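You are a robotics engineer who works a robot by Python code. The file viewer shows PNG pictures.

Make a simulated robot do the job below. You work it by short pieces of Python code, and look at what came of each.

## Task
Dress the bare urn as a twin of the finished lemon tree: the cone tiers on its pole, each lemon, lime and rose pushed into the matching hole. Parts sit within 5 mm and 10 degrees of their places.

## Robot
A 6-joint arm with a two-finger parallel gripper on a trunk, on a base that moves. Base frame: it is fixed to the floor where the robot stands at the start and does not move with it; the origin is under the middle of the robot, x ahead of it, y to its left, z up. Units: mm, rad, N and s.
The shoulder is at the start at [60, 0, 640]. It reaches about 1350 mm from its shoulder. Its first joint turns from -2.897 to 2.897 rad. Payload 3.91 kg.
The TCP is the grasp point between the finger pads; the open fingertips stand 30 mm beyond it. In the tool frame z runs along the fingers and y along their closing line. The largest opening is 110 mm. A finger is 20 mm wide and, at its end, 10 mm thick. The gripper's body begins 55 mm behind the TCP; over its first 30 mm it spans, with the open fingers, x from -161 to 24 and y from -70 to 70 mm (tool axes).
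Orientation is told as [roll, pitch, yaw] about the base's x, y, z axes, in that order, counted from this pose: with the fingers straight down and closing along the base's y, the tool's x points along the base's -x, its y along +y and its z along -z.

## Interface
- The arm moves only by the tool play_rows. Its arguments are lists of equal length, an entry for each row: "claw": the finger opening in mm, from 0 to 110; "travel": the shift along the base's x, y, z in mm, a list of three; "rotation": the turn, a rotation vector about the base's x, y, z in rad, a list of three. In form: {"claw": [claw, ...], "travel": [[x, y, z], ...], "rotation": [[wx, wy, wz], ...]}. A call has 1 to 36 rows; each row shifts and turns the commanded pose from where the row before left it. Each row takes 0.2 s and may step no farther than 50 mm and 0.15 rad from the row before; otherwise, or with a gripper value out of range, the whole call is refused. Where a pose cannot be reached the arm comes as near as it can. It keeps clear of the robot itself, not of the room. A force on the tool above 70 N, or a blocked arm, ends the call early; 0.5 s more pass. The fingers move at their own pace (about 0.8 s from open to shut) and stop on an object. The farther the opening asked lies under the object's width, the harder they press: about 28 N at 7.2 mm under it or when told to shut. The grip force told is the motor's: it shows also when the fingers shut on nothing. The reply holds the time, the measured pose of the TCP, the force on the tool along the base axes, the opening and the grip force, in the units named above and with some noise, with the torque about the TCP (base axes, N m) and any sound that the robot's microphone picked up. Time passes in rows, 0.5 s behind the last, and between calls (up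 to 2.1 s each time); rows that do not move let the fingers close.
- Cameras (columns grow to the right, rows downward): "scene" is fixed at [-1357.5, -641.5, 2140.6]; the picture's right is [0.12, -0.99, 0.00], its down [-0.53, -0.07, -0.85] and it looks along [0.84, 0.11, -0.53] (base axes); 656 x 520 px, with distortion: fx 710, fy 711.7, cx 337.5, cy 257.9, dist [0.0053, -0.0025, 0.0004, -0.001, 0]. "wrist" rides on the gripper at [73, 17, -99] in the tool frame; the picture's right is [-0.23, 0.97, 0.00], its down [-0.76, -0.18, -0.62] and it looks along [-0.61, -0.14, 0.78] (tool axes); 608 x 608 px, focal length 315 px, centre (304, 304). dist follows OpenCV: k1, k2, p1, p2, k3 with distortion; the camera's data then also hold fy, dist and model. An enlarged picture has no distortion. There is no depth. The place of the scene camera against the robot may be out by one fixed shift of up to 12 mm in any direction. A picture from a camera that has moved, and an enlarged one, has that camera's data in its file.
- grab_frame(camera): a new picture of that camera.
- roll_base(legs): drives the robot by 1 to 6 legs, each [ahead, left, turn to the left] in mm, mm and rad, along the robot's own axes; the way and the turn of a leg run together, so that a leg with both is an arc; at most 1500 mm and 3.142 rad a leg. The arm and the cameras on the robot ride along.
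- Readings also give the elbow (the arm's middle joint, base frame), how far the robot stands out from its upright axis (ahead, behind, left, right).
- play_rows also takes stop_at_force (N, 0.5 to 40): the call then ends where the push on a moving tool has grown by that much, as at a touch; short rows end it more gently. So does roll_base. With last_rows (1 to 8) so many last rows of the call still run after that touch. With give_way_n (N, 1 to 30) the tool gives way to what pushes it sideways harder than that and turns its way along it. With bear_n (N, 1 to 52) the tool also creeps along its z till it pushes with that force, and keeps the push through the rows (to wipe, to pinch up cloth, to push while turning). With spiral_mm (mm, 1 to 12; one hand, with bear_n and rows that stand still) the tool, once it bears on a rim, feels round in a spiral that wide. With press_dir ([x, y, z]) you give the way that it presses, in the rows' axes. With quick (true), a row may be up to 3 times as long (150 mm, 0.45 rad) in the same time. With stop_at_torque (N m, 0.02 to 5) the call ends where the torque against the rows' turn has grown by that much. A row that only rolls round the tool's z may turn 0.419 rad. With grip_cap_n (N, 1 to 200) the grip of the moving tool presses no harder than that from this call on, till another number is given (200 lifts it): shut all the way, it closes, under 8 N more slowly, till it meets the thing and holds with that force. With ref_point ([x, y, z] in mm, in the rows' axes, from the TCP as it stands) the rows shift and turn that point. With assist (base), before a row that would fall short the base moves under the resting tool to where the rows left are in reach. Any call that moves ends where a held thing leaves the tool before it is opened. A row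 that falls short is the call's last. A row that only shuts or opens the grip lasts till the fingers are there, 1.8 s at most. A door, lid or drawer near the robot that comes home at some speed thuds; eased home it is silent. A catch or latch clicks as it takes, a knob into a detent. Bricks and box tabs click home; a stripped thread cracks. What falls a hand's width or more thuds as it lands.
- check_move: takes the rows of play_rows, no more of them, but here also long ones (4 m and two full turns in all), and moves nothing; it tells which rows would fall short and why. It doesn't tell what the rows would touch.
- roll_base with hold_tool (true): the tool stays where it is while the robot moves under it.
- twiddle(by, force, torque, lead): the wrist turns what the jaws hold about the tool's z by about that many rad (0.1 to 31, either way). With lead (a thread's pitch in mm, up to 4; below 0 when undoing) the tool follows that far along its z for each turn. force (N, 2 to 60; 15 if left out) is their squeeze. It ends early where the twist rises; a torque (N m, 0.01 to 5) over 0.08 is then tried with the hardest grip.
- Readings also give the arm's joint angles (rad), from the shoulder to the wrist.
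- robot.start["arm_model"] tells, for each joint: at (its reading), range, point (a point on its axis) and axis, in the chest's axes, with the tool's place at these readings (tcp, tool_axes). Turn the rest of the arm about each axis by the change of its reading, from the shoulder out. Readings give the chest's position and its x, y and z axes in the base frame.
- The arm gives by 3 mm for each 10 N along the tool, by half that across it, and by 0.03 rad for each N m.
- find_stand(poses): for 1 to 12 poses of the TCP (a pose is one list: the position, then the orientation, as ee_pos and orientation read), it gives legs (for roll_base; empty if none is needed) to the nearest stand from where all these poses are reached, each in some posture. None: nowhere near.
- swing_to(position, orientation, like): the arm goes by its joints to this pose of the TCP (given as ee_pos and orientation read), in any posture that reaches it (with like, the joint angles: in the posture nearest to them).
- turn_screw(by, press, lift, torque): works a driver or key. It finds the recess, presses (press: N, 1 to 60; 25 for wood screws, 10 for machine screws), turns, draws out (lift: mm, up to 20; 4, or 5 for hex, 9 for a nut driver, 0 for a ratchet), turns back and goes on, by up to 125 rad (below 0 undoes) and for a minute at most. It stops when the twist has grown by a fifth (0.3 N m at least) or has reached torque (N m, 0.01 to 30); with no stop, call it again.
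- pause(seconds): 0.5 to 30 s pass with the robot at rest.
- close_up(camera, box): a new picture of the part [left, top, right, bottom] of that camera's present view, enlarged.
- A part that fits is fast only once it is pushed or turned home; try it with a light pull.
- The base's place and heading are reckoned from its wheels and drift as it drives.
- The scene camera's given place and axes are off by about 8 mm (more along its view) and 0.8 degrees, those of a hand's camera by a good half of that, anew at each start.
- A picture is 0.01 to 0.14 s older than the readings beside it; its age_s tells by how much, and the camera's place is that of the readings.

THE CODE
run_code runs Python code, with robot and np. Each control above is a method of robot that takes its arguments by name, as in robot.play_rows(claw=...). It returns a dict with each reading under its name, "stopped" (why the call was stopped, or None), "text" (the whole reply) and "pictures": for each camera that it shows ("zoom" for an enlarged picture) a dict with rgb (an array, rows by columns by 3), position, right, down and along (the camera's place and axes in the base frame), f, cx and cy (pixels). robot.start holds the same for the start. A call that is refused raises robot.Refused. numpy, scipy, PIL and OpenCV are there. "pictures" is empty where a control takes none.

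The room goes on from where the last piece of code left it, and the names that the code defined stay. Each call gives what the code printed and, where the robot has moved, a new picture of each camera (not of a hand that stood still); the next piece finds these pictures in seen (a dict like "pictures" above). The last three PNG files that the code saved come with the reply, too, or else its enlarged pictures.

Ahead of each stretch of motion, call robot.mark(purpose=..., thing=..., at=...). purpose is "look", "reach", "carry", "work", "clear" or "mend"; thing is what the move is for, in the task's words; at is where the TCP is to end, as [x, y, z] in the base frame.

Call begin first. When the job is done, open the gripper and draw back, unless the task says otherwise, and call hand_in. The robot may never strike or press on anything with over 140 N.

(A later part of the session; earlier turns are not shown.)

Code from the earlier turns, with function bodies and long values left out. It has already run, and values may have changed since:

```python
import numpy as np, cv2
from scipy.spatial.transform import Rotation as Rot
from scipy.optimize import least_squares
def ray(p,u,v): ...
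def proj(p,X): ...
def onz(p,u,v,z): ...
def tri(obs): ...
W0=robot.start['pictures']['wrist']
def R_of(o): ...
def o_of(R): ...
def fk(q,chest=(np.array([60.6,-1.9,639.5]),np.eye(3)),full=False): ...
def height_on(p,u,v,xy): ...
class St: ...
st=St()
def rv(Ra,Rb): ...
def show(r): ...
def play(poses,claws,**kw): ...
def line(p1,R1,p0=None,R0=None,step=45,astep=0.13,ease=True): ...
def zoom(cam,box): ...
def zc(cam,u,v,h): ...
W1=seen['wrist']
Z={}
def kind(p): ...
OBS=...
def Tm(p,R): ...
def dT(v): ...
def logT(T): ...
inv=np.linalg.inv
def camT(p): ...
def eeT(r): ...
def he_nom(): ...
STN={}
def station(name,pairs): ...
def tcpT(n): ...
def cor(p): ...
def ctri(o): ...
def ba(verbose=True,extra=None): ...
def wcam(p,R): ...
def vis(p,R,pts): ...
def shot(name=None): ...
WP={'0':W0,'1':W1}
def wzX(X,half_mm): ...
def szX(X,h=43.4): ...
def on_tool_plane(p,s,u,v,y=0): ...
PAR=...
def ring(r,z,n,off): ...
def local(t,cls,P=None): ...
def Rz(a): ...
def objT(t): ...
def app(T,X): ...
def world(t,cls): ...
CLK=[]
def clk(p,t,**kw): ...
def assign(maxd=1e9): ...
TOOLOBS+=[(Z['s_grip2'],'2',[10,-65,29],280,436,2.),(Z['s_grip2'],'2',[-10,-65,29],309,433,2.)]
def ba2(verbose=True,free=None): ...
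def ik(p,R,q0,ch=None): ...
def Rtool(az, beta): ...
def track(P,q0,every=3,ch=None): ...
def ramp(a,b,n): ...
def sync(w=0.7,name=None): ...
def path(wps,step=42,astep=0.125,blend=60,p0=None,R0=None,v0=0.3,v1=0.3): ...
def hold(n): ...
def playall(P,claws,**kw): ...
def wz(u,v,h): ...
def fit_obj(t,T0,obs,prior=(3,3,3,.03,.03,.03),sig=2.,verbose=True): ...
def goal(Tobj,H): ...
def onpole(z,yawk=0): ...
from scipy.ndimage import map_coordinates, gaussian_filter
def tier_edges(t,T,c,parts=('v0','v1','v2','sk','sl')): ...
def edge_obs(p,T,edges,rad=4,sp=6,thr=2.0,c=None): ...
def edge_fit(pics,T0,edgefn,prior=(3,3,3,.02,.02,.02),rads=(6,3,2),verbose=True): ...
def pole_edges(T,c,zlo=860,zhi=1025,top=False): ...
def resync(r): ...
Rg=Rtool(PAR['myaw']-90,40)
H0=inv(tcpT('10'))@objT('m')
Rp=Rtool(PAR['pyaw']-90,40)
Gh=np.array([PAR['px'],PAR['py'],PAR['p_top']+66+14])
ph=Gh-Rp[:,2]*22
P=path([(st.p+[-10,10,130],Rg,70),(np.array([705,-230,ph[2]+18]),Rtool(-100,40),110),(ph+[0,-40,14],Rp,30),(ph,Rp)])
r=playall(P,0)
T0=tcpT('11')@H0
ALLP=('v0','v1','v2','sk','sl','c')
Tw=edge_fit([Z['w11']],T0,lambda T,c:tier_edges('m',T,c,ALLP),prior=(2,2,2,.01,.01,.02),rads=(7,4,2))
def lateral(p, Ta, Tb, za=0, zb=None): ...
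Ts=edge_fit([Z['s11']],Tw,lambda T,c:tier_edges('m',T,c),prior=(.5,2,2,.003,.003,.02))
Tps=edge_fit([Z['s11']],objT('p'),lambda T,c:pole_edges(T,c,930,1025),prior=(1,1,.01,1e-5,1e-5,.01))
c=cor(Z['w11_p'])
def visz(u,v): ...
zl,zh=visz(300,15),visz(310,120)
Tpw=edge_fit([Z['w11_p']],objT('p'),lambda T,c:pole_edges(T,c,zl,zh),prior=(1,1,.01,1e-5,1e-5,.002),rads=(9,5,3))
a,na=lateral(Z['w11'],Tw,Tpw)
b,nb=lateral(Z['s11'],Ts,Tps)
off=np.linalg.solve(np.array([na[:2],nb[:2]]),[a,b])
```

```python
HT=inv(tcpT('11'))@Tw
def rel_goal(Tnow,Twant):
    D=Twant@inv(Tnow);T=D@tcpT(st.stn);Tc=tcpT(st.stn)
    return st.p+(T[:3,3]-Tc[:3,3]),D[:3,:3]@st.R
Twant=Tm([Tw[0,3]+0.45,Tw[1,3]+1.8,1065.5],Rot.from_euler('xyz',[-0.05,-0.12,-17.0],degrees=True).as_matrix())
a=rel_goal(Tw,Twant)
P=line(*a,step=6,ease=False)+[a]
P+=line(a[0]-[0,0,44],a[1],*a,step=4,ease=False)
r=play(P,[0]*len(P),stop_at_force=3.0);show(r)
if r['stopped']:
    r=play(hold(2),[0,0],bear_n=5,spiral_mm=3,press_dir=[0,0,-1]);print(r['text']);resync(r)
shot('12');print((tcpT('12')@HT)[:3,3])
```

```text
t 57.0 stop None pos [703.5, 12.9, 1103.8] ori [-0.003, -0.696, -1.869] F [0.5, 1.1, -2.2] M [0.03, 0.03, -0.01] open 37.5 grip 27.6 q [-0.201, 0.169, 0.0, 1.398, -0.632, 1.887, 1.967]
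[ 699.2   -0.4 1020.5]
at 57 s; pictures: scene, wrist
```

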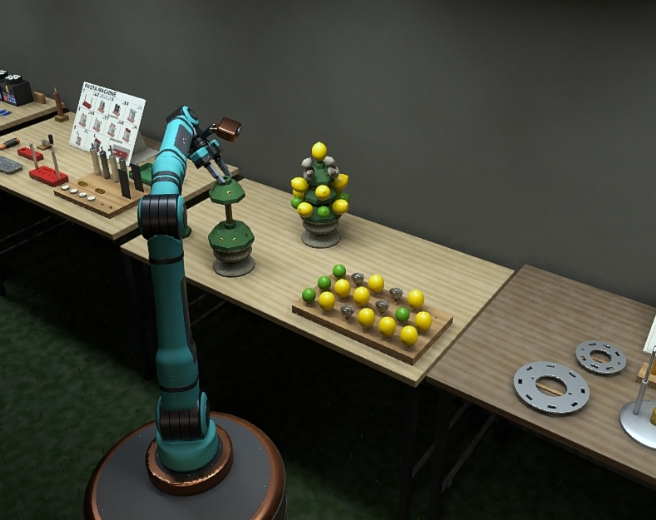

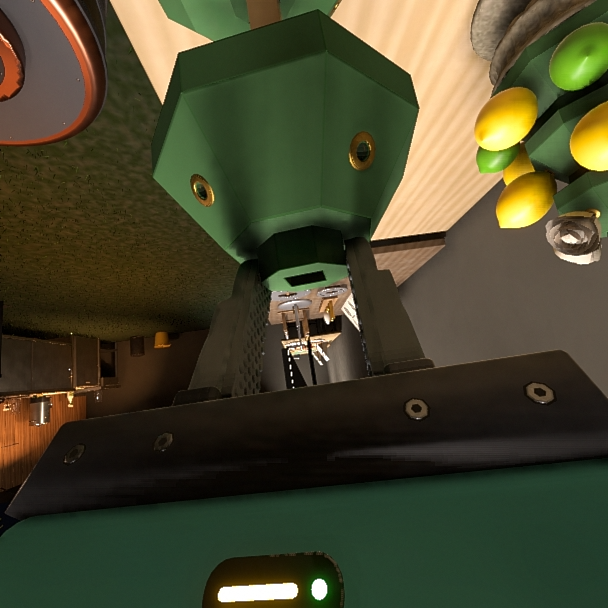

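```python
Z['w12_model']=wz(530,150,110)
zb=(tcpT('12')@HT)[2,3]
d=np.array([0.2,0.2,917.4-zb]);pfree=st.p+d;Rfree=st.R.copy()
P=line(st.p+d+[0,0,8],st.R,step=20,ease=False);P+=line(st.p+d-[0,0,1.5],st.R,*P[-1],step=2,ease=False)
r=play(P,[0]*len(P),stop_at_force=6);show(r)
shot('13');Z['s13']=szX([700,20,980],48);print((tcpT('13')@HT)[:3,3])
Z['w13_model']=wz(510,260,98)
```

```text
t 62.1 stop None pos [704.8, 12.4, 1001.2] ori [-0.001, -0.701, -1.872] F [0.3, -1.1, 4.0] M [-0.05, 0.02, 0.0] open 37.5 grip 27.9 q [-0.202, 0.171, 0.0, 1.585, -0.611, 1.731, 2.079]
[700.5  -0.9 918.2]
at 62 s; pictures: scene, wrist, 090_zoom.png, 093_zoom.png, 094_zoom.png
```

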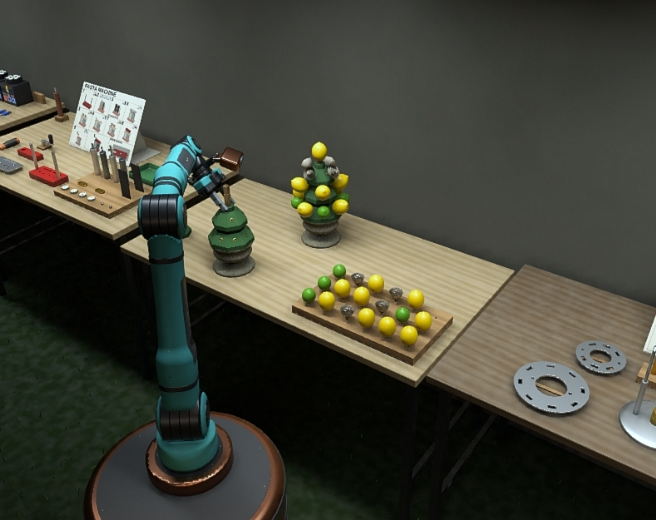

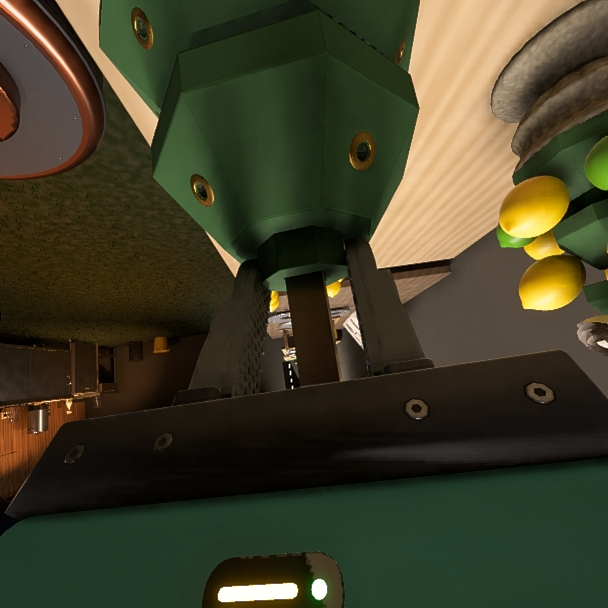

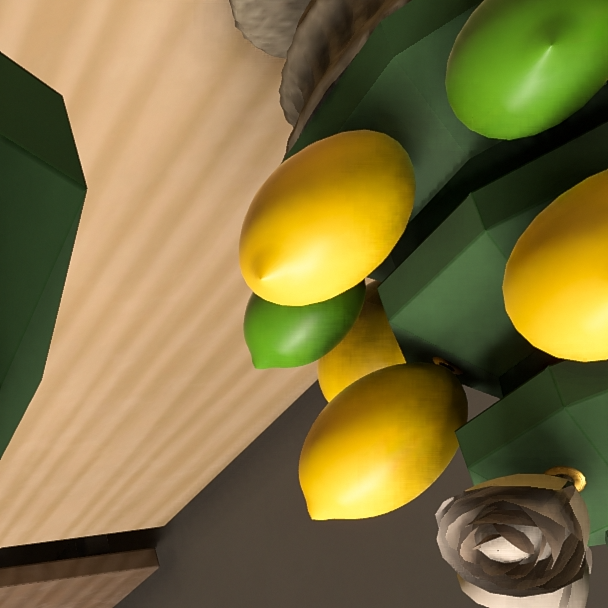

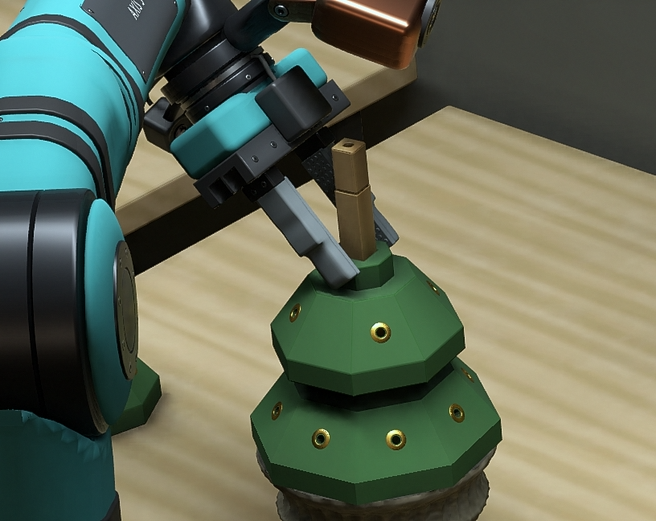

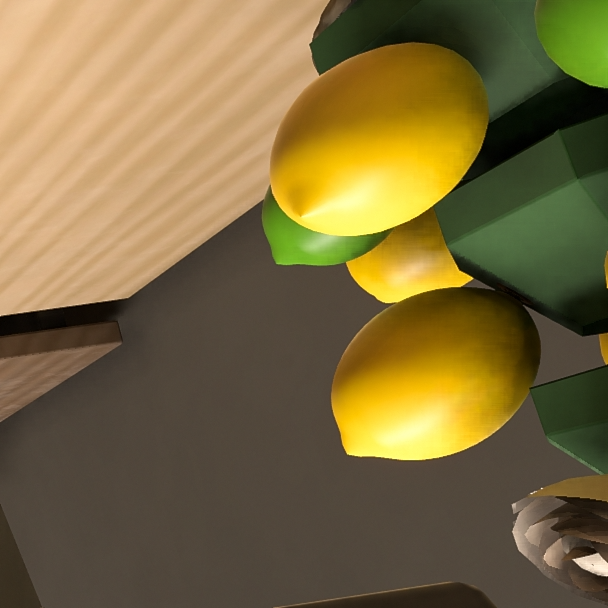

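```python
robot.mark(purpose='clear',thing='middle cone tier',at=(st.p-st.R[:,2]*60).tolist())
r=play([(st.p+[0,0,1.5],st.R),(st.p+[0,0,1.5],st.R)],[62,62])
Rg=Rtool(PAR['syaw']-90,40);G=np.array([PAR['sx'],PAR['sy'],PAR['zt']+65.0]);pg=G-Rg[:,2]*22
pre=pg-Rg[:,2]*60+[0,0,15]
robot.mark(purpose='reach',thing='small cone tier',at=pg.tolist())
P=path([(st.p-st.R[:,2]*95,st.R,45),([850,290,1010],Rg,100),(pre,Rg)])
q=track(P,r['joint angles'],3)
r=playall(P,64);show(r);shot('14')
Z['w14']=wzX([896,270,778],70)
Z['s14']=szX([700,0,930],48)
```

```text
0 [ 707.6   22.  1009.9] [-0.21, 0.19, 1.55, -0.6, 1.75, 2.07] err 0.000 elbow [ 212.    33.8 1214. ] wrist [ 747.2  147.4 1167.2]
3 [ 738.7   98.2 1065.1] [-0.3, 0.26, 1.35, -0.6, 1.89, 2.05] err 0.000 elbow [ 249.8   61.  1200.4] wrist [ 773.4  225.  1222.3]
6 [ 796.2  197.5 1037.1] [-0.41, 0.4, 1.21, -0.62, 1.87, 2.02] err 0.000 elbow [ 309.4  109.7 1168.9] wrist [ 812.5  328.1 1194.3]
9 [852.8 283.6 982.8] [-0.48, 0.54, 1.08, -0.63, 1.84, 1.99] err 0.000 elbow [ 367.5  161.6 1123.2] wrist [ 854.2  415.3 1139.9]
12 [891.5 319.9 893.9] [-0.5, 0.65, 1.06, -0.61, 1.76, 2.04] err 0.000 elbow [ 408.3  190.3 1083.4] wrist [ 890.1  451.7 1050.9]
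13 [895.4 322.7 883.1] [-0.5, 0.66, 1.06, -0.61, 1.75, 2.05] err 0.000 elbow [ 412.7  193.  1078.8] wrist [ 894.   454.5 1040.1]
t 66.1 stop None pos [895.2, 322.3, 883.3] ori [0.002, -0.698, -1.557] F [-0.5, 0.5, 0.0] M [0.01, 0.01, -0.04] open 64.5 grip 0.0 q [-0.499, 0.648, 0.0, 1.077, -0.616, 1.745, 2.053]
at 66 s; pictures: scene, wrist, 099_zoom.png, 100_zoom.png
```

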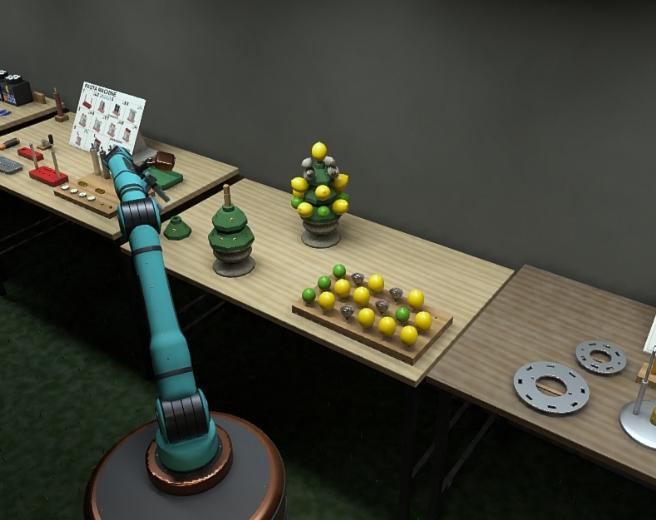

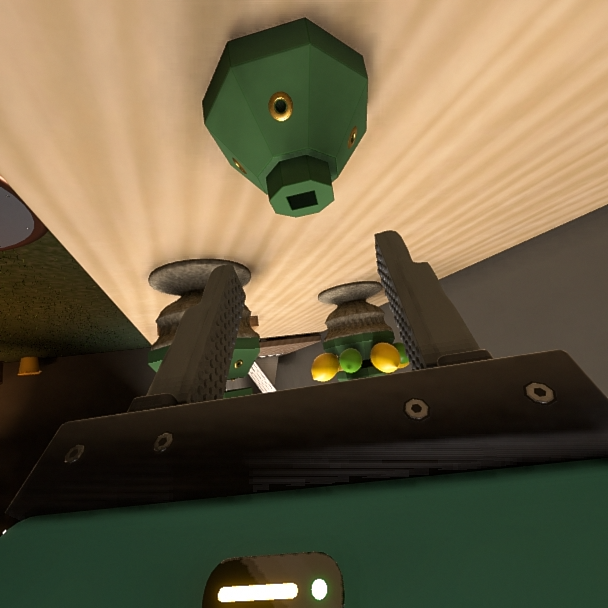

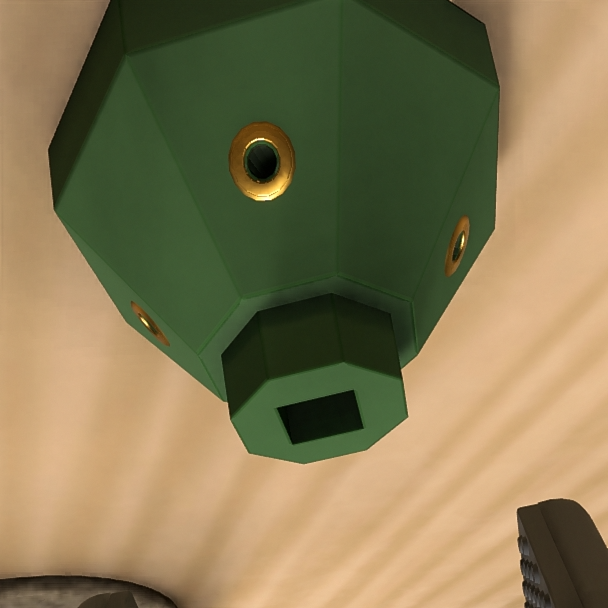

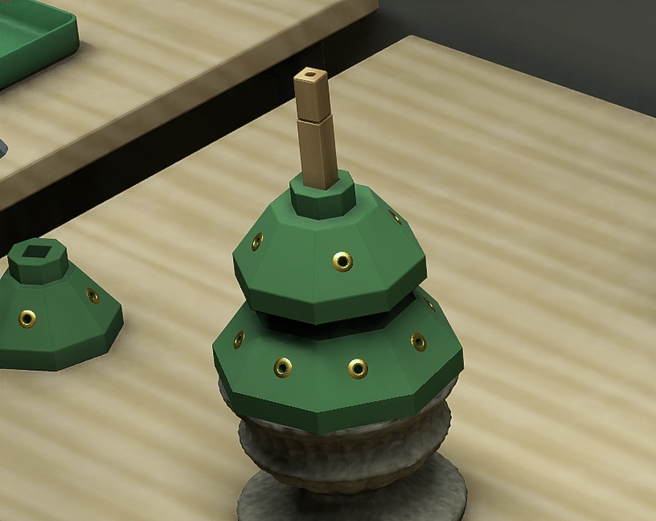

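```python
print('pole top pred',proj(cor(Z['s14']),[PAR['px'],PAR['py'],PAR['p_top']]),'seen (310.5,73.5)')
clk(Z['w14'],'s',g=[(262,161.5),(458,246)],sq=[(275,407),(355,390),(364,429),(292,445)],c1=[(266,378),(343,362),(402,378),(408,417),(367,450),(303,464),(249,454),(229,414)],c0=[(260,312),(334,293),(391,313),(221,356)],v2=[(241,299),(338,274),(413,298),(200,352)],v1=[(125,54),(499,88),(54,209)],v0=[(484,24),(48,151)])
clk(WP['14'],'s',v0=[(304,17.5),(227,41)])
def fitall(verbose=False):
    used={p.get('stn') for o in OBS.values() for p,_,_ in o}|{c[0].get('stn') for c in CLK}|{t[1] for t in TOOLOBS}
    keep={k:STN.pop(k) for k in list(STN) if k not in used}
    try: assign();ba2(verbose)
    finally: STN.update(keep)
fitall(True)
sync(0.85)
Rg=Rtool(PAR['syaw']-90,40);G=np.array([PAR['sx'],PAR['sy'],PAR['zt']+65.5]);pg=G-Rg[:,2]*22
P=line(pg-Rg[:,2]*20+[0,0,3],Rg,step=32,ease=False);P+=line(pg,Rg,*P[-1],step=11,ease=False)
r=play(P,[58]*len(P));show(r);shot('15')
T15=edge_fit([WP['15']],objT('s'),lambda T,c:tier_edges('s',T,c,ALLP),prior=(2,2,2,.003,.003,.02),rads=(4,2,2))
assert np.linalg.norm(T15[:3,3]-objT('s')[:3,3])<2.5
H0=inv(tcpT('15'))@objT('s')
Rp=Rtool(PAR['pyaw']-90,40)
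Gh=np.array([PAR['px'],PAR['py'],PAR['p_top']+65.5+13]);ph=Gh-Rp[:,2]*22
robot.mark(purpose='carry',thing='small cone tier',at=(ph-[0,0,89]).tolist())
r=play(hold(1),[0]);show(r);assert 33<r['opening']<40
P=path([(st.p+[-10,-10,120],Rg,70),(np.array([775,125,ph[2]+5]),Rtool(-92,40),80),(ph+[12,25,8],Rtool(-104,40),25),(ph,Rp)])
q=track(P,r['joint angles'],4)
r=playall(P,0);show(r);shot('16')
Z['w16']=wz(290,150,150);Z['w16_p']=wz(262,51,51)
Z['s16']=szX([700,0,1070])
```

```text
pole top pred [310.3  75.6] seen (310.5,73.5)
scene [ -7.2  -2.4  -5.4 -10.2  -0.5   4.6] [3.1 3.3 3.3 1.4 1.3 0.8]
wrist [-1.3 -3.9 -0.5  0.6  2.1  2.8] [0.4 0.4 0.6 1.2 1.2 0.9]
 stn 0 [-0.1  0.  -0.2  0.1 -0.1  0. ]
 stn 1 [ 0.1 -0.1 -0.4 -0.2  0.1  0.5]
 stn 2 [ 0.1  0.1  0.  -0.4 -0.1 -0.3]
 stn 3 [ 0.2 -0.4 -0.2  0.5  0.  -0.1]
 stn 4 [ 0.   0.1 -0.   0.1 -0.1 -0.3]
 stn 9 [ 0.4  0.3  0.2 -0.1  0.3  0.5]
 stn 14 [-0.3  0.2  0.2 -0.1 -0.1 -0.1]
zt 740.2(0.6), bx 1064.6(0.5), by 182.5(0.6), byaw -28.0(0.1), b_a0 74.9(0.2), b_h0 15.6(0.5), b_a1 49.8(0.2), b_h1 51.5(0.4), b_ac 19.0(0.1), b_h2 67.4(0.4), b_s 8.4(0.1), b_rg 62.3(0.2), b_hg 33.3(0.4), mx 764.9(0.6), my -536.7(0.8), myaw 5.4(0.2), m_a0 56.7(0.2), m_h0 16.1(0.5), m_a1 31.6(0.2), m_h1 51.6(0.4), m_ac 18.8(0.1), m_h2 67.6(0.4), m_s 8.5(0.1), m_rg 44.3(0.3), m_hg 33.7(0.5), sx 896.0(0.5), sy 270.6(0.6), syaw 0.6(0.2), s_a0 48.7(0.2), s_h0 15.6(0.4), s_a1 23.7(0.2), s_h1 51.7(0.4), s_ac 18.9(0.2), s_h2 67.5(0.4), s_s 8.5(0.2), s_rg 36.4(0.3), s_hg 33.9(0.4), px 700.2(0.5), py -0.3(0.5), pyaw -17.1(0.6), p_top 1061.1(0.6), p_s 7.7(0.1), p_step 1032.2(0.7), p_s2 7.8(0.1), p_bot 850.0(0.9)
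big res b c1 [404. 464.] [0.5 4.1]
big res s v1 [476.  52.] [ 4.9 -1.3]
big res s v1 [384.  73.] [4.8 1.5]
big res p top [329. 416.] [-4.1  0.8]
big res s c1 [229. 414.] [1.2 5.3]
actual-commanded [-0.8 -0.6  0. ] [ 1.2 -0.4  3.3]
t 67.6 stop None pos [895.4, 283.4, 823.6] ori [0.0, -0.699, -1.555] F [-0.4, 0.2, 0.0] M [-0.07, -0.01, -0.02] open 58.3 grip 0.1 q [-0.463, 0.63, 0.0, 1.22, -0.62, 1.625, 2.094]
n 281 med px 0.41 pos [896.15, 270.95, 740.03] rpy [0.85, -0.22, 1.09]
t 68.5 stop None pos [895.5, 283.4, 823.1] ori [-0.004, -0.699, -1.553] F [0.4, 0.0, -0.3] M [0.0, 0.01, 0.0] open 37.1 grip 28.1 q [-0.463, 0.63, 0.0, 1.22, -0.62, 1.625, 2.093]
0 [894.9 283.7 834.8] [-0.46, 0.64, 1.2, -0.62, 1.64, 2.08] err 0.000 elbow [ 409.4  175.  1088.8] wrist [893.4 415.4 991.8]
4 [867.8 250.2 976.4] [-0.44, 0.54, 1.1, -0.64, 1.79, 1.96] err 0.000 elbow [ 370.7  147.8 1125.5] wrist [ 867.3  381.9 1133.4]
8 [ 804.9  165.4 1102.3] [-0.38, 0.38, 1.12, -0.67, 1.88, 1.84] err 0.000 elbow [ 303.5   97.7 1174. ] wrist [ 807.9  297.1 1259.4]
12 [ 722.6   46.9 1163.5] [-0.25, 0.22, 1.23, -0.67, 1.96, 1.86] err 0.000 elbow [ 230.5   44.3 1208.1] wrist [ 751.7  175.4 1320.6]
14 [ 704.4   13.2 1156.5] [-0.2, 0.19, 1.28, -0.66, 1.96, 1.9] err 0.000 elbow [ 213.7   32.5 1213.7] wrist [ 743.   139.2 1313.5]
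t 72.5 stop None pos [703.2, 13.2, 1158.0] ori [0.001, -0.702, -1.867] F [-0.3, 1.1, -0.9] M [-0.03, 0.0, -0.03] open 37.1 grip 27.9 q [-0.201, 0.18, 0.0, 1.286, -0.66, 1.962, 1.899]
at 73 s; pictures: scene, wrist, 107_zoom.png, 108_zoom.png, 109_zoom.png
```

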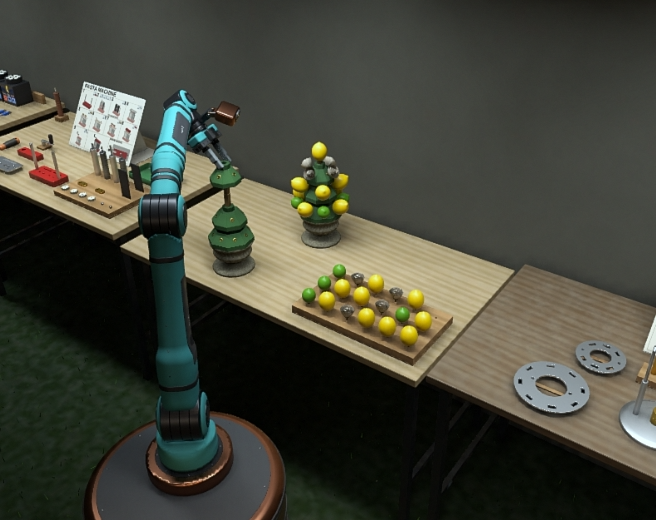

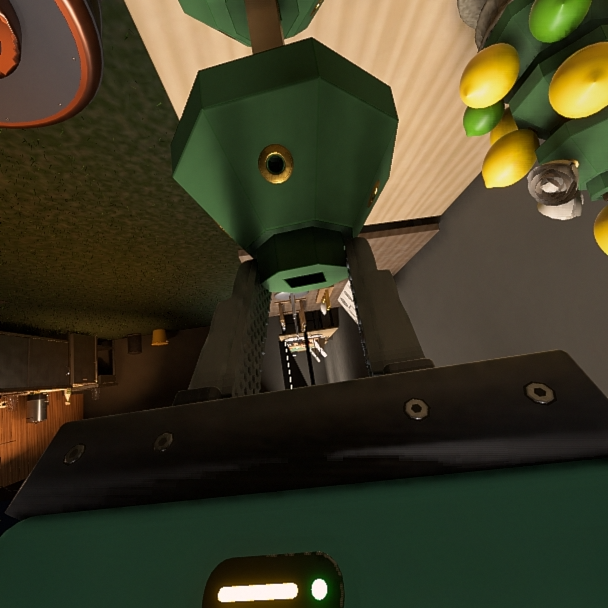

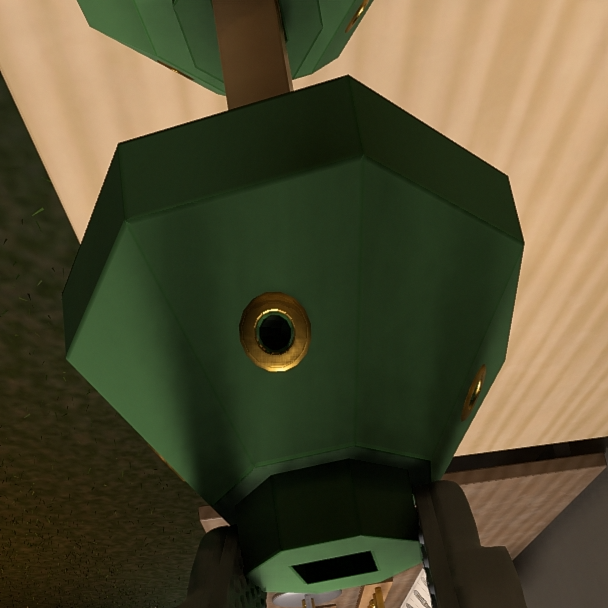

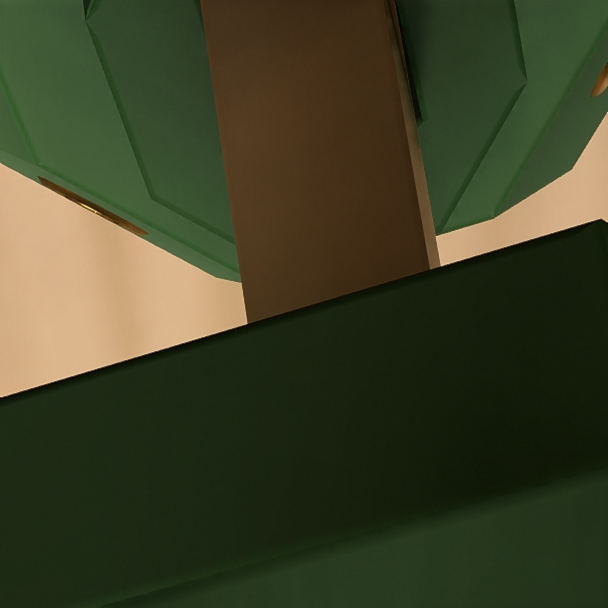

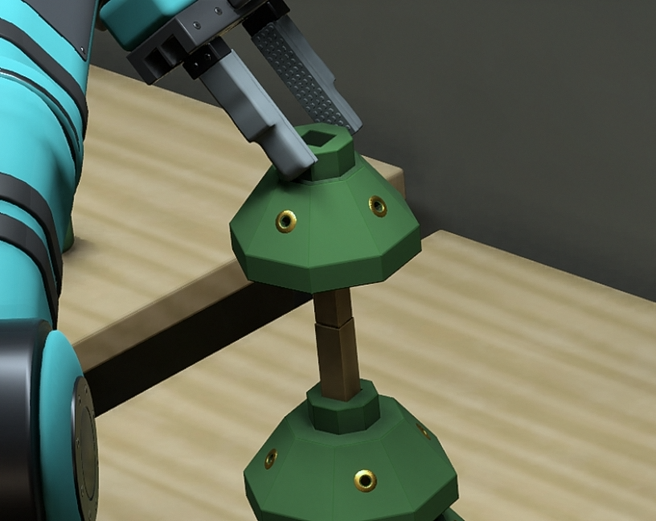

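```python
T0=tcpT('16')@H0;print(T0[:3,3])
Tw=edge_fit([Z['w16']],T0,lambda T,c:tier_edges('s',T,c,ALLP),prior=(2,2,2,.01,.01,.02),rads=(7,4,2))
c=cor(Z['w16_p']);zl,zh=visz(300,15),visz(335,255);print(zl,zh)
Tpw=edge_fit([Z['w16_p']],objT('p'),lambda T,c:pole_edges(T,c,zl,zh),prior=(1,1,.01,1e-5,1e-5,.002),rads=(9,5,3))
Ts=edge_fit([Z['s16']],Tw,lambda T,c:tier_edges('s',T,c),prior=(.5,2,2,.003,.003,.02))
Tps=edge_fit([Z['s16']],objT('p'),lambda T,c:pole_edges(T,c,988,1030),prior=(1,1,.01,1e-5,1e-5,.01))
a,na=lateral(Z['w16'],Tw,Tpw);b,nb=lateral(Z['s16'],Ts,Tps)
off=np.linalg.solve(np.array([na[:2],nb[:2]]),[a,b]);print(a,b,'tier - pole',off)
print(st.p,tcpT('16')[:3,3])
```

```text
[ 700.3    0.1 1075.3]
n 510 med px 0.41 pos [699.75, 0.58, 1076.19] rpy [0.03, -0.42, -16.91]
993.9704154414178 1020.2086099185426
n 46 med px 0.14 pos [700.51, -0.4, 0.0] rpy [0.0, -0.0, -17.06]
n 183 med px 0.36 pos [699.71, -0.1, 1077.37] rpy [0.18, -0.24, -17.07]
n 33 med px 0.24 pos [700.09, -0.1, -0.0] rpy [-0.0, -0.0, -17.57]
1.0795608165901496 -0.1065584861593675 tier - pole [-1.3 -0.3]
[ 704.4   13.2 1156.5] [ 703.3   13.  1158.2]
at 73 s; pictures: none, as the robot has not moved
```

```python
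HT=inv(tcpT('16'))@Tw
Twant=Tm([Tw[0,3]+0.85,Tw[1,3]-0.1,1066],Rot.from_euler('xyz',[0.0,-0.12,-17.1],degrees=True).as_matrix())
a=rel_goal(Tw,Twant)
P=line(*a,step=6,ease=False)+[a]
P+=line(a[0]-[0,0,16],a[1],*a,step=4,ease=False)
end=(a[0]-[0,0,1066-985.3+1.0],a[1])
P+=line(end[0]+[0,0,8],a[1],*P[-1],step=15,ease=False);P+=line(*end,*P[-1],step=2,ease=False)
r=play(P,[0]*len(P),stop_at_force=3.5);show(r)
if r['stopped'] and r['ee_pos'][2]>1135:
    r=play(hold(2),[0,0],bear_n=5,spiral_mm=3,press_dir=[0,0,-1]);print(r['text']);resync(r)
shot('17');print((tcpT('17')@HT)[:3,3])
Z['s17']=szX([700,0,1000])
```

```text
t 74.2 stop stopped in row 6: the force on the tool changed by as much as was asked; the commanded pose now lies on the row's line, as far along as the tool got pos [705.1, 12.6, 1143.4] ori [-0.002, -0.699, -1.874] F [-0.1, -0.1, -0.7] M [0.0, 0.01, 0.02] open 37.1 grip 28.0 q [-0.199, 0.18, 0.0, 1.312, -0.651, 1.948, 1.922]
t: 86.6
ee_pos: [704.3, 13.1, 1105.8]
orientation: [-0.004, -0.7, -1.872]
ft_force: [-3.1, 0.0, -0.6]
mean force: [-2.3, 0.77, -0.26]
moment: [0.03, 0.12, -0.02]
opening: 37.1
finger_force: 27.7
joint angles: [-0.199, 0.173, 0.0, 1.393, -0.635, 1.892, 1.967]
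elbow: [204.6, 26.2, 1216.4]
joints allow a turn about the tool's z of: [0.524, -4.538]
robot x, y, heading: [-0.1, 0.2, 0.006]
stands out: [796.0, 305.0, 305.0, 305.0]
chest position: [62.5, -1.3, 638.5]
chest axes: [[1.0, 0.0, -0.0036], [0.0, 1.0, -0.0006], [0.0036, 0.0006, 1.0]]
[ 700.8   -0.  1023.1]
at 87 s; pictures: scene, wrist, 114_zoom.png
```

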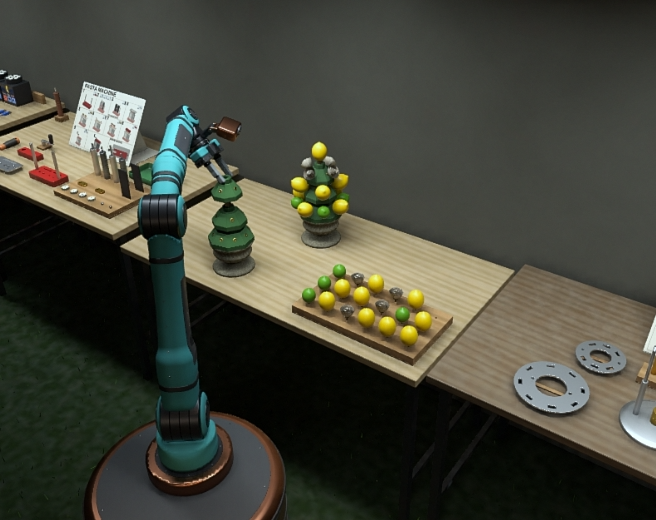

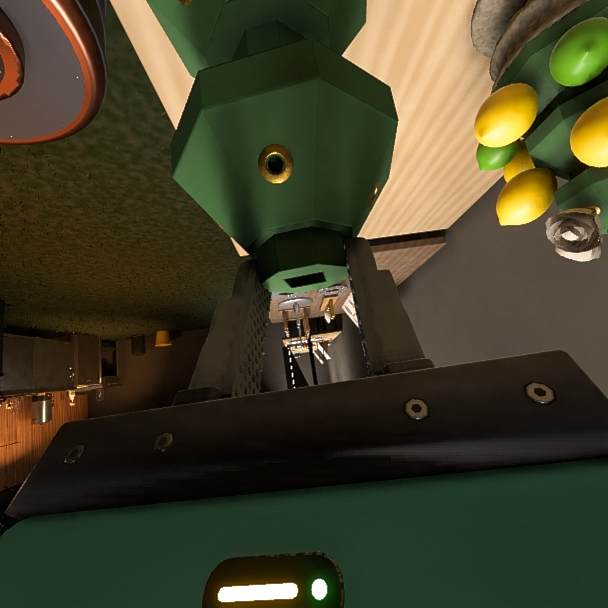

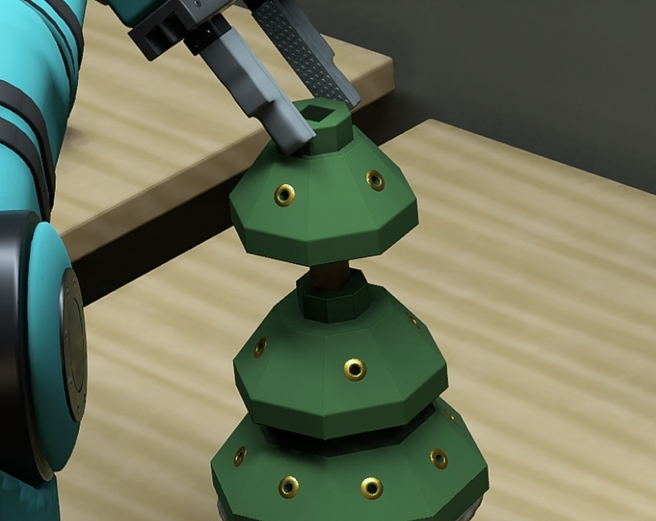

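```python
zb=(tcpT('17')@HT)[2,3]
d=np.array([-0.7,0.2,985.3-zb])
P=[(st.p+[-0.6,0.2,-3],st.R)];P+=line(st.p+d+[0,0,8],st.R,*P[-1],step=15,ease=False);P+=line(st.p+d-[0,0,1.3],st.R,*P[-1],step=2,ease=False)
r=play(P,[0]*len(P),stop_at_force=6);show(r)
shot('18');print((tcpT('18')@HT)[:3,3])
Z['s18']=szX([700,0,970])
Z['s18_trayL']=zc('scene',335,292,43.4);Z['s18_trayR']=zc('scene',400,318,43.4)
```

```text
t 89.1 stop None pos [704.5, 13.0, 1069.3] ori [0.001, -0.701, -1.876] F [-0.6, -1.0, 3.8] M [0.0, 0.04, 0.01] open 37.1 grip 27.9 q [-0.201, 0.168, 0.0, 1.468, -0.625, 1.833, 2.012]
[701.4  -0.  986.4]
at 89 s; pictures: scene, wrist, 118_zoom.png, 119_zoom.png, 120_zoom.png
```

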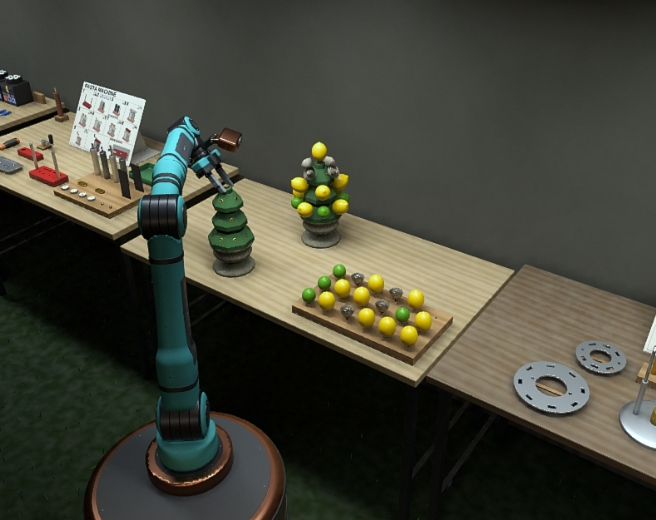

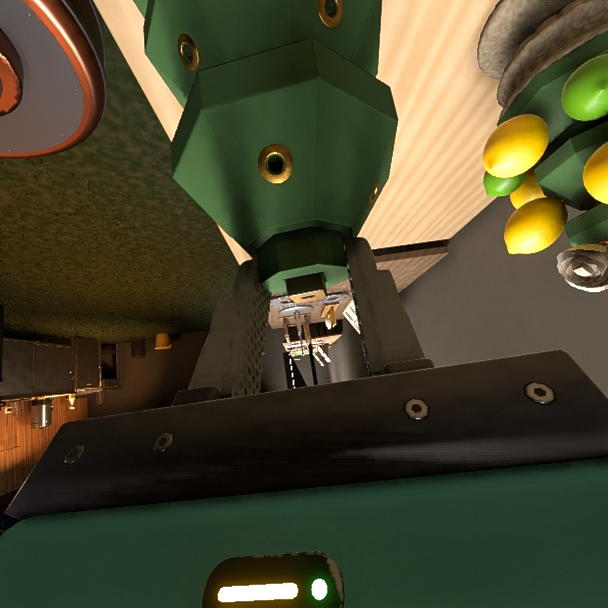

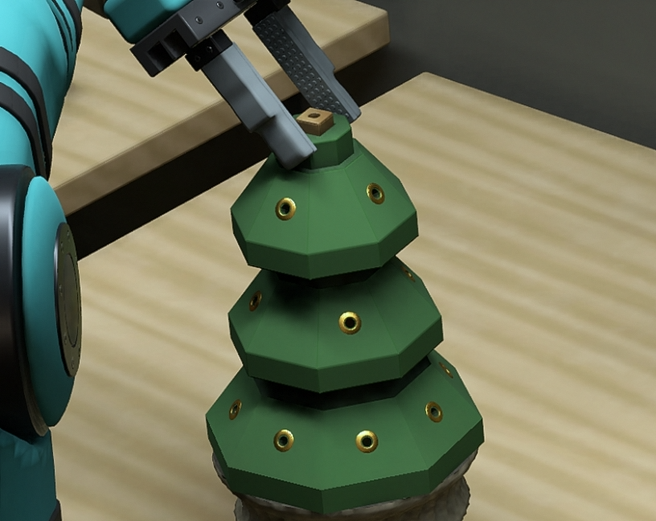

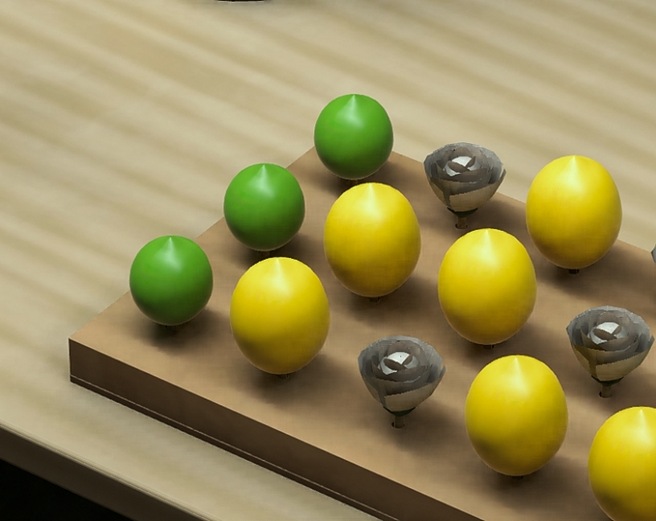

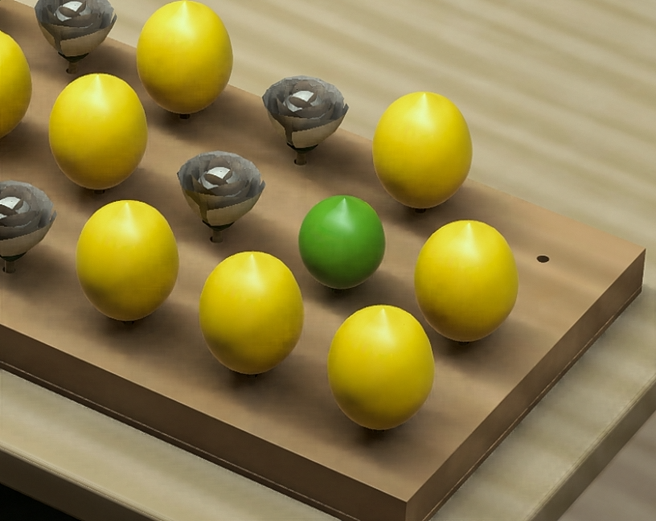

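```python
def outline(c,C,ax,a,cc,n=64):
    ax=ax/np.linalg.norm(ax);S=a*np.eye(3)+(cc-a)*np.outer(ax,ax)
    o=np.linalg.solve(S,c['position']-C);d=np.linalg.norm(o);w=o/d
    e1=np.cross(w,c['right']);e1/=np.linalg.norm(e1);e2=np.cross(w,e1)
    t=np.arange(n)*2*np.pi/n
    U=w/d+np.sqrt(1-1/d**2)*(np.outer(np.cos(t),e1)+np.outer(np.sin(t),e2))
    return C+U@S
def fruitness(rgb,kind):
    x=rgb.astype(float)+4;R,G,B=x[...,0],x[...,1],x[...,2]
    if kind=='lemon': return np.clip((np.minimum(R*0.9,G*1.3)-B)/np.maximum(R,G)*(R>G*0.92)*1.0,0,1)
    return np.clip((G-np.maximum(B,R*0.95))/G,0,1)
def sil_obs(p,c,pts3,kind,rad,thr=0.08):
    uv=proj(c,pts3);tn=np.roll(uv,-1,0)-np.roll(uv,1,0);n=np.stack([tn[:,1],-tn[:,0]],1);n/=np.linalg.norm(n,axis=1)[:,None]
    if ((uv-uv.mean(0))*n).sum()<0: n=-n
    key='_f'+kind
    if key not in p: p[key]=gaussian_filter(fruitness(p['rgb'],kind),0.7);p['_g']=gaussian_filter(p['rgb'].astype(float),(.7,.7,0))
    im=p[key];H,W=im.shape;ts=np.arange(-rad-2,rad+2.01,0.25);out=[]
    for i in range(len(uv)):
        m=uv[i]
        if not(rad+3<m[0]<W-rad-3 and rad+3<m[1]<H-rad-3): continue
        q=m+ts[:,None]*n[i];pr=map_coordinates(im,[q[:,1],q[:,0]],order=1)
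        g=pr[:-8]-pr[8:];j=np.argmax(g)
        if g[j]<thr or j<1 or j>len(g)-2: continue
        pc=np.stack([map_coordinates(p['_g'][...,k],[q[:,1],q[:,0]],order=1) for k in range(3)],1)
        gc=np.linalg.norm(pc[8:]-pc[:-8],axis=1);tt=ts[4:-4];gc=gc*(abs(tt-tt[j])<2);w=np.clip(gc-0.6*gc.max(),0,None)
        out.append((i,m+(w@tt)/w.sum()*n[i],n[i]))
    return [np.array(z) for z in zip(*out)] if len(out)>5 else None
DIM={'lemon':[24.5,30.],'lime':[20.5,22.5]}
def fit_fruit(pics,kind,C0,ax0,pri=(10,10,10,1e-4,1e-4,1e-3,1e-3),rads=(3,1.5,1),verbose=True):
    ax0=np.array(ax0,float);e1=np.cross(ax0,[0.3,0.9,0.1]);e1/=np.linalg.norm(e1);e2=np.cross(ax0,e1);x=np.zeros(7);C0=np.array(C0,float)
    un=lambda x:(C0+x[:3],(ax0+e1*x[3]+e2*x[4])/np.linalg.norm(ax0+e1*x[3]+e2*x[4]),DIM[kind][0]+x[5],DIM[kind][1]+x[6])
    cs=[cor(p) for p in pics]
    for rad in rads:
        O=[]
        for p,c in zip(pics,cs):
            mmpx=(C0-c['position'])@c['along']/c['f'];o=sil_obs(p,c,outline(c,*un(x)),kind,max(2,rad/mmpx))
            if o: O.append((c,*o,max(0.7,0.25/mmpx)))
        def f(x):
            e=np.concatenate([((proj(c,outline(c,*un(x)))[i]-m)*n).sum(1)/sg for c,i,m,n,sg in O])
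            return np.r_[np.sign(e)*1.5*np.sqrt(np.log1p((e/1.5)**2)),x/np.array(pri)]
        s=least_squares(f,x,x_scale='jac');x=s.x
    C,ax,a,cc=un(x)
    if verbose: print(kind,C,'ax',np.round(ax,3).tolist(),'a %.2f c %.2f'%(a,cc),'n',[len(o[1]) for o in O],'med %.2f'%np.median(abs(s.fun[:-7])))
    return C,ax,a,cc
SL,SR=Z['s18_trayL'],Z['s18_trayR']
GRID={(0,0):('lime',SL,171,281),(1,0):('lime',SL,264,207),(2,0):('lime',SL,353.5,137),(0,1):('lemon',SL,280,315),(1,1):('lemon',SL,372,240),(1,2):('lemon',SL,487,286),(2,2):('lemon',SL,574,212),
(0,3):('lemon',SR,128,260),(0,4):('lemon',SR,252,313),(0,5):('lemon',SR,381,367),(1,4):('lime',SR,342,242),(1,5):('lemon',SR,466,281),(2,4):('lemon',SR,422,150)}
FR={}
for k,(kind,p,u,v) in GRID.items():
    C0=onz(cor(p),u,v,813 if kind=='lemon' else 803)
    pics=[p]+([W0] if k in[(0,3),(0,4),(0,5),(1,4),(1,5),(2,4)] else [])+([W1,WP['2']] if k in[(1,0),(2,0)] else [])+([WP['2']] if k in[(0,0),(0,1)] else [])
    print(k,end=' ');FR[k]=fit_fruit(pics,kind,C0,[0,0,1],pri=(10,10,3 if len(pics)>1 else 0.01,1e-4,1e-4,3,3),rads=(6,3,1.5))
cs=cor(SR);print('hole',onz(cs,543,259,768),onz(cs,543,259,772))
print('tray corners',height_on(cs,408,502,onz(cor(Z['s_tray']),488,471,740.2)[:2]),height_on(cor(SL),69,339,onz(cor(SL),71,381,740.2)[:2]),height_on(cs,644,249,onz(cs,641,293,740.2)[:2]))
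```

```text
(0, 0) lime [ 468.1 -309.7  804.6] ax [0.0, -0.0, 1.0] a 22.30 c 23.91 n [58, 64] med 0.62
(1, 0) lime [ 543.3 -349.8  803.9] ax [0.0, -0.0, 1.0] a 22.38 c 23.86 n [61, 64] med 0.44
(2, 0) lime [ 618.1 -390.5  803.9] ax [0.0, 0.0, 1.0] a 22.35 c 23.75 n [59, 64, 64] med 0.54
(0, 1) lemon [ 433.1 -373.6  811.8] ax [0.0, 0.0, 1.0] a 26.25 c 33.37 n [62, 60] med 0.55
(1, 1) lemon [ 505.9 -414.3  813. ] ax [-0.0, 0.0, 1.0] a 26.13 c 33.22 n [63] med 0.49
(1, 2) lemon [ 470.2 -480.3  813. ] ax [-0.0, 0.0, 1.0] a 26.15 c 33.23 n [64] med 0.36
(2, 2) lemon [ 544.4 -520.7  813. ] ax [-0.0, 0.0, 1.0] a 26.12 c 32.88 n [64] med 0.43
(0, 3) lemon [ 353.6 -506.2  818.1] ax [-0.0, 0.0, 1.0] a 25.83 c 33.19 n [64, 64] med 0.65
(0, 4) lemon [ 320.3 -571.5  816.5] ax [-0.0, 0.0, 1.0] a 25.83 c 33.32 n [64, 64] med 0.65
(0, 5) lemon [ 286.8 -637.6  814.8] ax [-0.0, 0.0, 1.0] a 25.92 c 33.29 n [64, 64] med 0.52
(1, 4) lime [ 394.1 -613.6  809.2] ax [-0.0, 0.0, 1.0] a 22.07 c 23.85 n [56, 64] med 0.51
(1, 5) lemon [ 360.4 -677.7  815.3] ax [0.0, 0.0, 1.0] a 25.84 c 33.14 n [64, 61] med 0.63
(2, 4) lemon [ 469.1 -652.3  816. ] ax [0.0, 0.0, 1.0] a 25.90 c 32.94 n [64, 64] med 0.61
hole [ 444.5 -719.4  768. ] [ 439.2 -719.2  772. ]
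tray corners [ 241.6 -655.1  767.8] [ 455.5 -255.   768.7] [ 457.4 -772.3  769.6]
at 89 s; pictures: none, as the robot has not moved
```

```python
DIM={'lemon':[26.,33.],'lime':[22.1,23.7],'rose':[23.,20.]}
EL=np.radians(35.)
TREE=dict(x=700.3,y=-0.4,yaw=-17.1);MODEL=dict(x=928.9,y=-283.,yaw=-28.3)
ZB={'b':850.1,'m':917.7,'s':985.3}
SEAT={'lemon':37.4,'lime':28.5,'rose':24.}
def holes(t):
    H={}
    for k in range(8):
        for tier,kind,ok in (('b','lemon' if k%2==0 else 'lime',True),('m','lemon',k%2==1),('s','rose',k%2==0)):
            if not ok: continue
            az=np.radians(t['yaw']+45*k);u=np.array([np.cos(az),np.sin(az),0])
            H[tier,k]=dict(kind=kind,az=(np.degrees(az)+180)%360-180,p=np.array([t['x'],t['y'],ZB[tier]+33.6])+u*PAR[tier+'_rg'],n=u*np.cos(EL)+[0,0,np.sin(EL)])
    H['t',0]=dict(kind='lemon',az=0,p=np.array([t['x'],t['y'],1061.1]),n=np.array([0,0,1.]))
    return H
HOLES=holes(TREE);MH=holes(MODEL)
GA=np.radians(-28.3);GO=np.array([467.8,-309.3]);GU=np.array([np.cos(GA),np.sin(GA)]);GV=np.array([GU[1],-GU[0]])
ZC={'lemon':813.,'lime':803.8,'rose':799.}
KIND={k:v[0] for k,v in GRID.items()};KIND.update({k:'rose' for k in[(0,2),(1,3),(2,1),(2,3)]})
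def slot(k): return np.r_[GO+GU*85*k[0]+GV*75*k[1],ZC[KIND[k]]]
ONTRAY=set(KIND);DONE=set()
def boxpts(lo,hi,sp=7):
    ax=[np.linspace(a,b,max(2,int(np.ceil((b-a)/sp))+1)) for a,b in zip(lo,hi)]
    g=np.stack(np.meshgrid(*ax,indexing='ij'),-1).reshape(-1,3);m=((g==np.array(lo))|(g==np.array(hi))).any(1);return g[m]
BODY=np.vstack([boxpts((-24,-64,-72),(24,64,-55),10),boxpts((-33,-60,-106),(33,60,-72),12),boxpts((-46,-24,-100),(-24,24,-63),11),boxpts((62,0,-132),(98,35,-94),9),boxpts((35,5,-140),(70,28,-120),12),boxpts((-165,-33,-142),(-98,33,-63),11),boxpts((-100,-15,-146),(-40,15,-118),15)])
def fingers(o):
    f=np.vstack([boxpts((-10,o/2,3),(10,o/2+10,30),5),boxpts((-10,o/2,-55),(10,o/2+17,3),7)]);return np.vstack([f,f*[1,-1,1]])
def sd_ell(X,C,ax,a,c):
    d=X-C;h=d@ax;r=np.sqrt(np.maximum((d*d).sum(1)-h*h,0));k0=np.hypot(r/a,h/c);k1=np.hypot(r/a**2,h/c**2)+1e-9;return k0*(k0-1)/k1
PROF=[(0,740),(66,740),(66,850),(81,850),(81,866),(54,902),(21,902),(21,917.7),(61.5,917.7),(61.5,933.5),(34,969.5),(21,969.5),(21,985.3),(52.7,985.3),(52.7,1001),(25.6,1037),(21,1037),(21,1053),(11,1053),(11,1061),(0,1061)]
from matplotlib.path import Path as MPath
```

```text
Traceback (most recent call last):
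  File "code44", line 31, in <module>
    from matplotlib.path import Path as MPath
ModuleNotFoundError: No module named 'matplotlib'
at 89 s; pictures: none, as the robot has not moved
```

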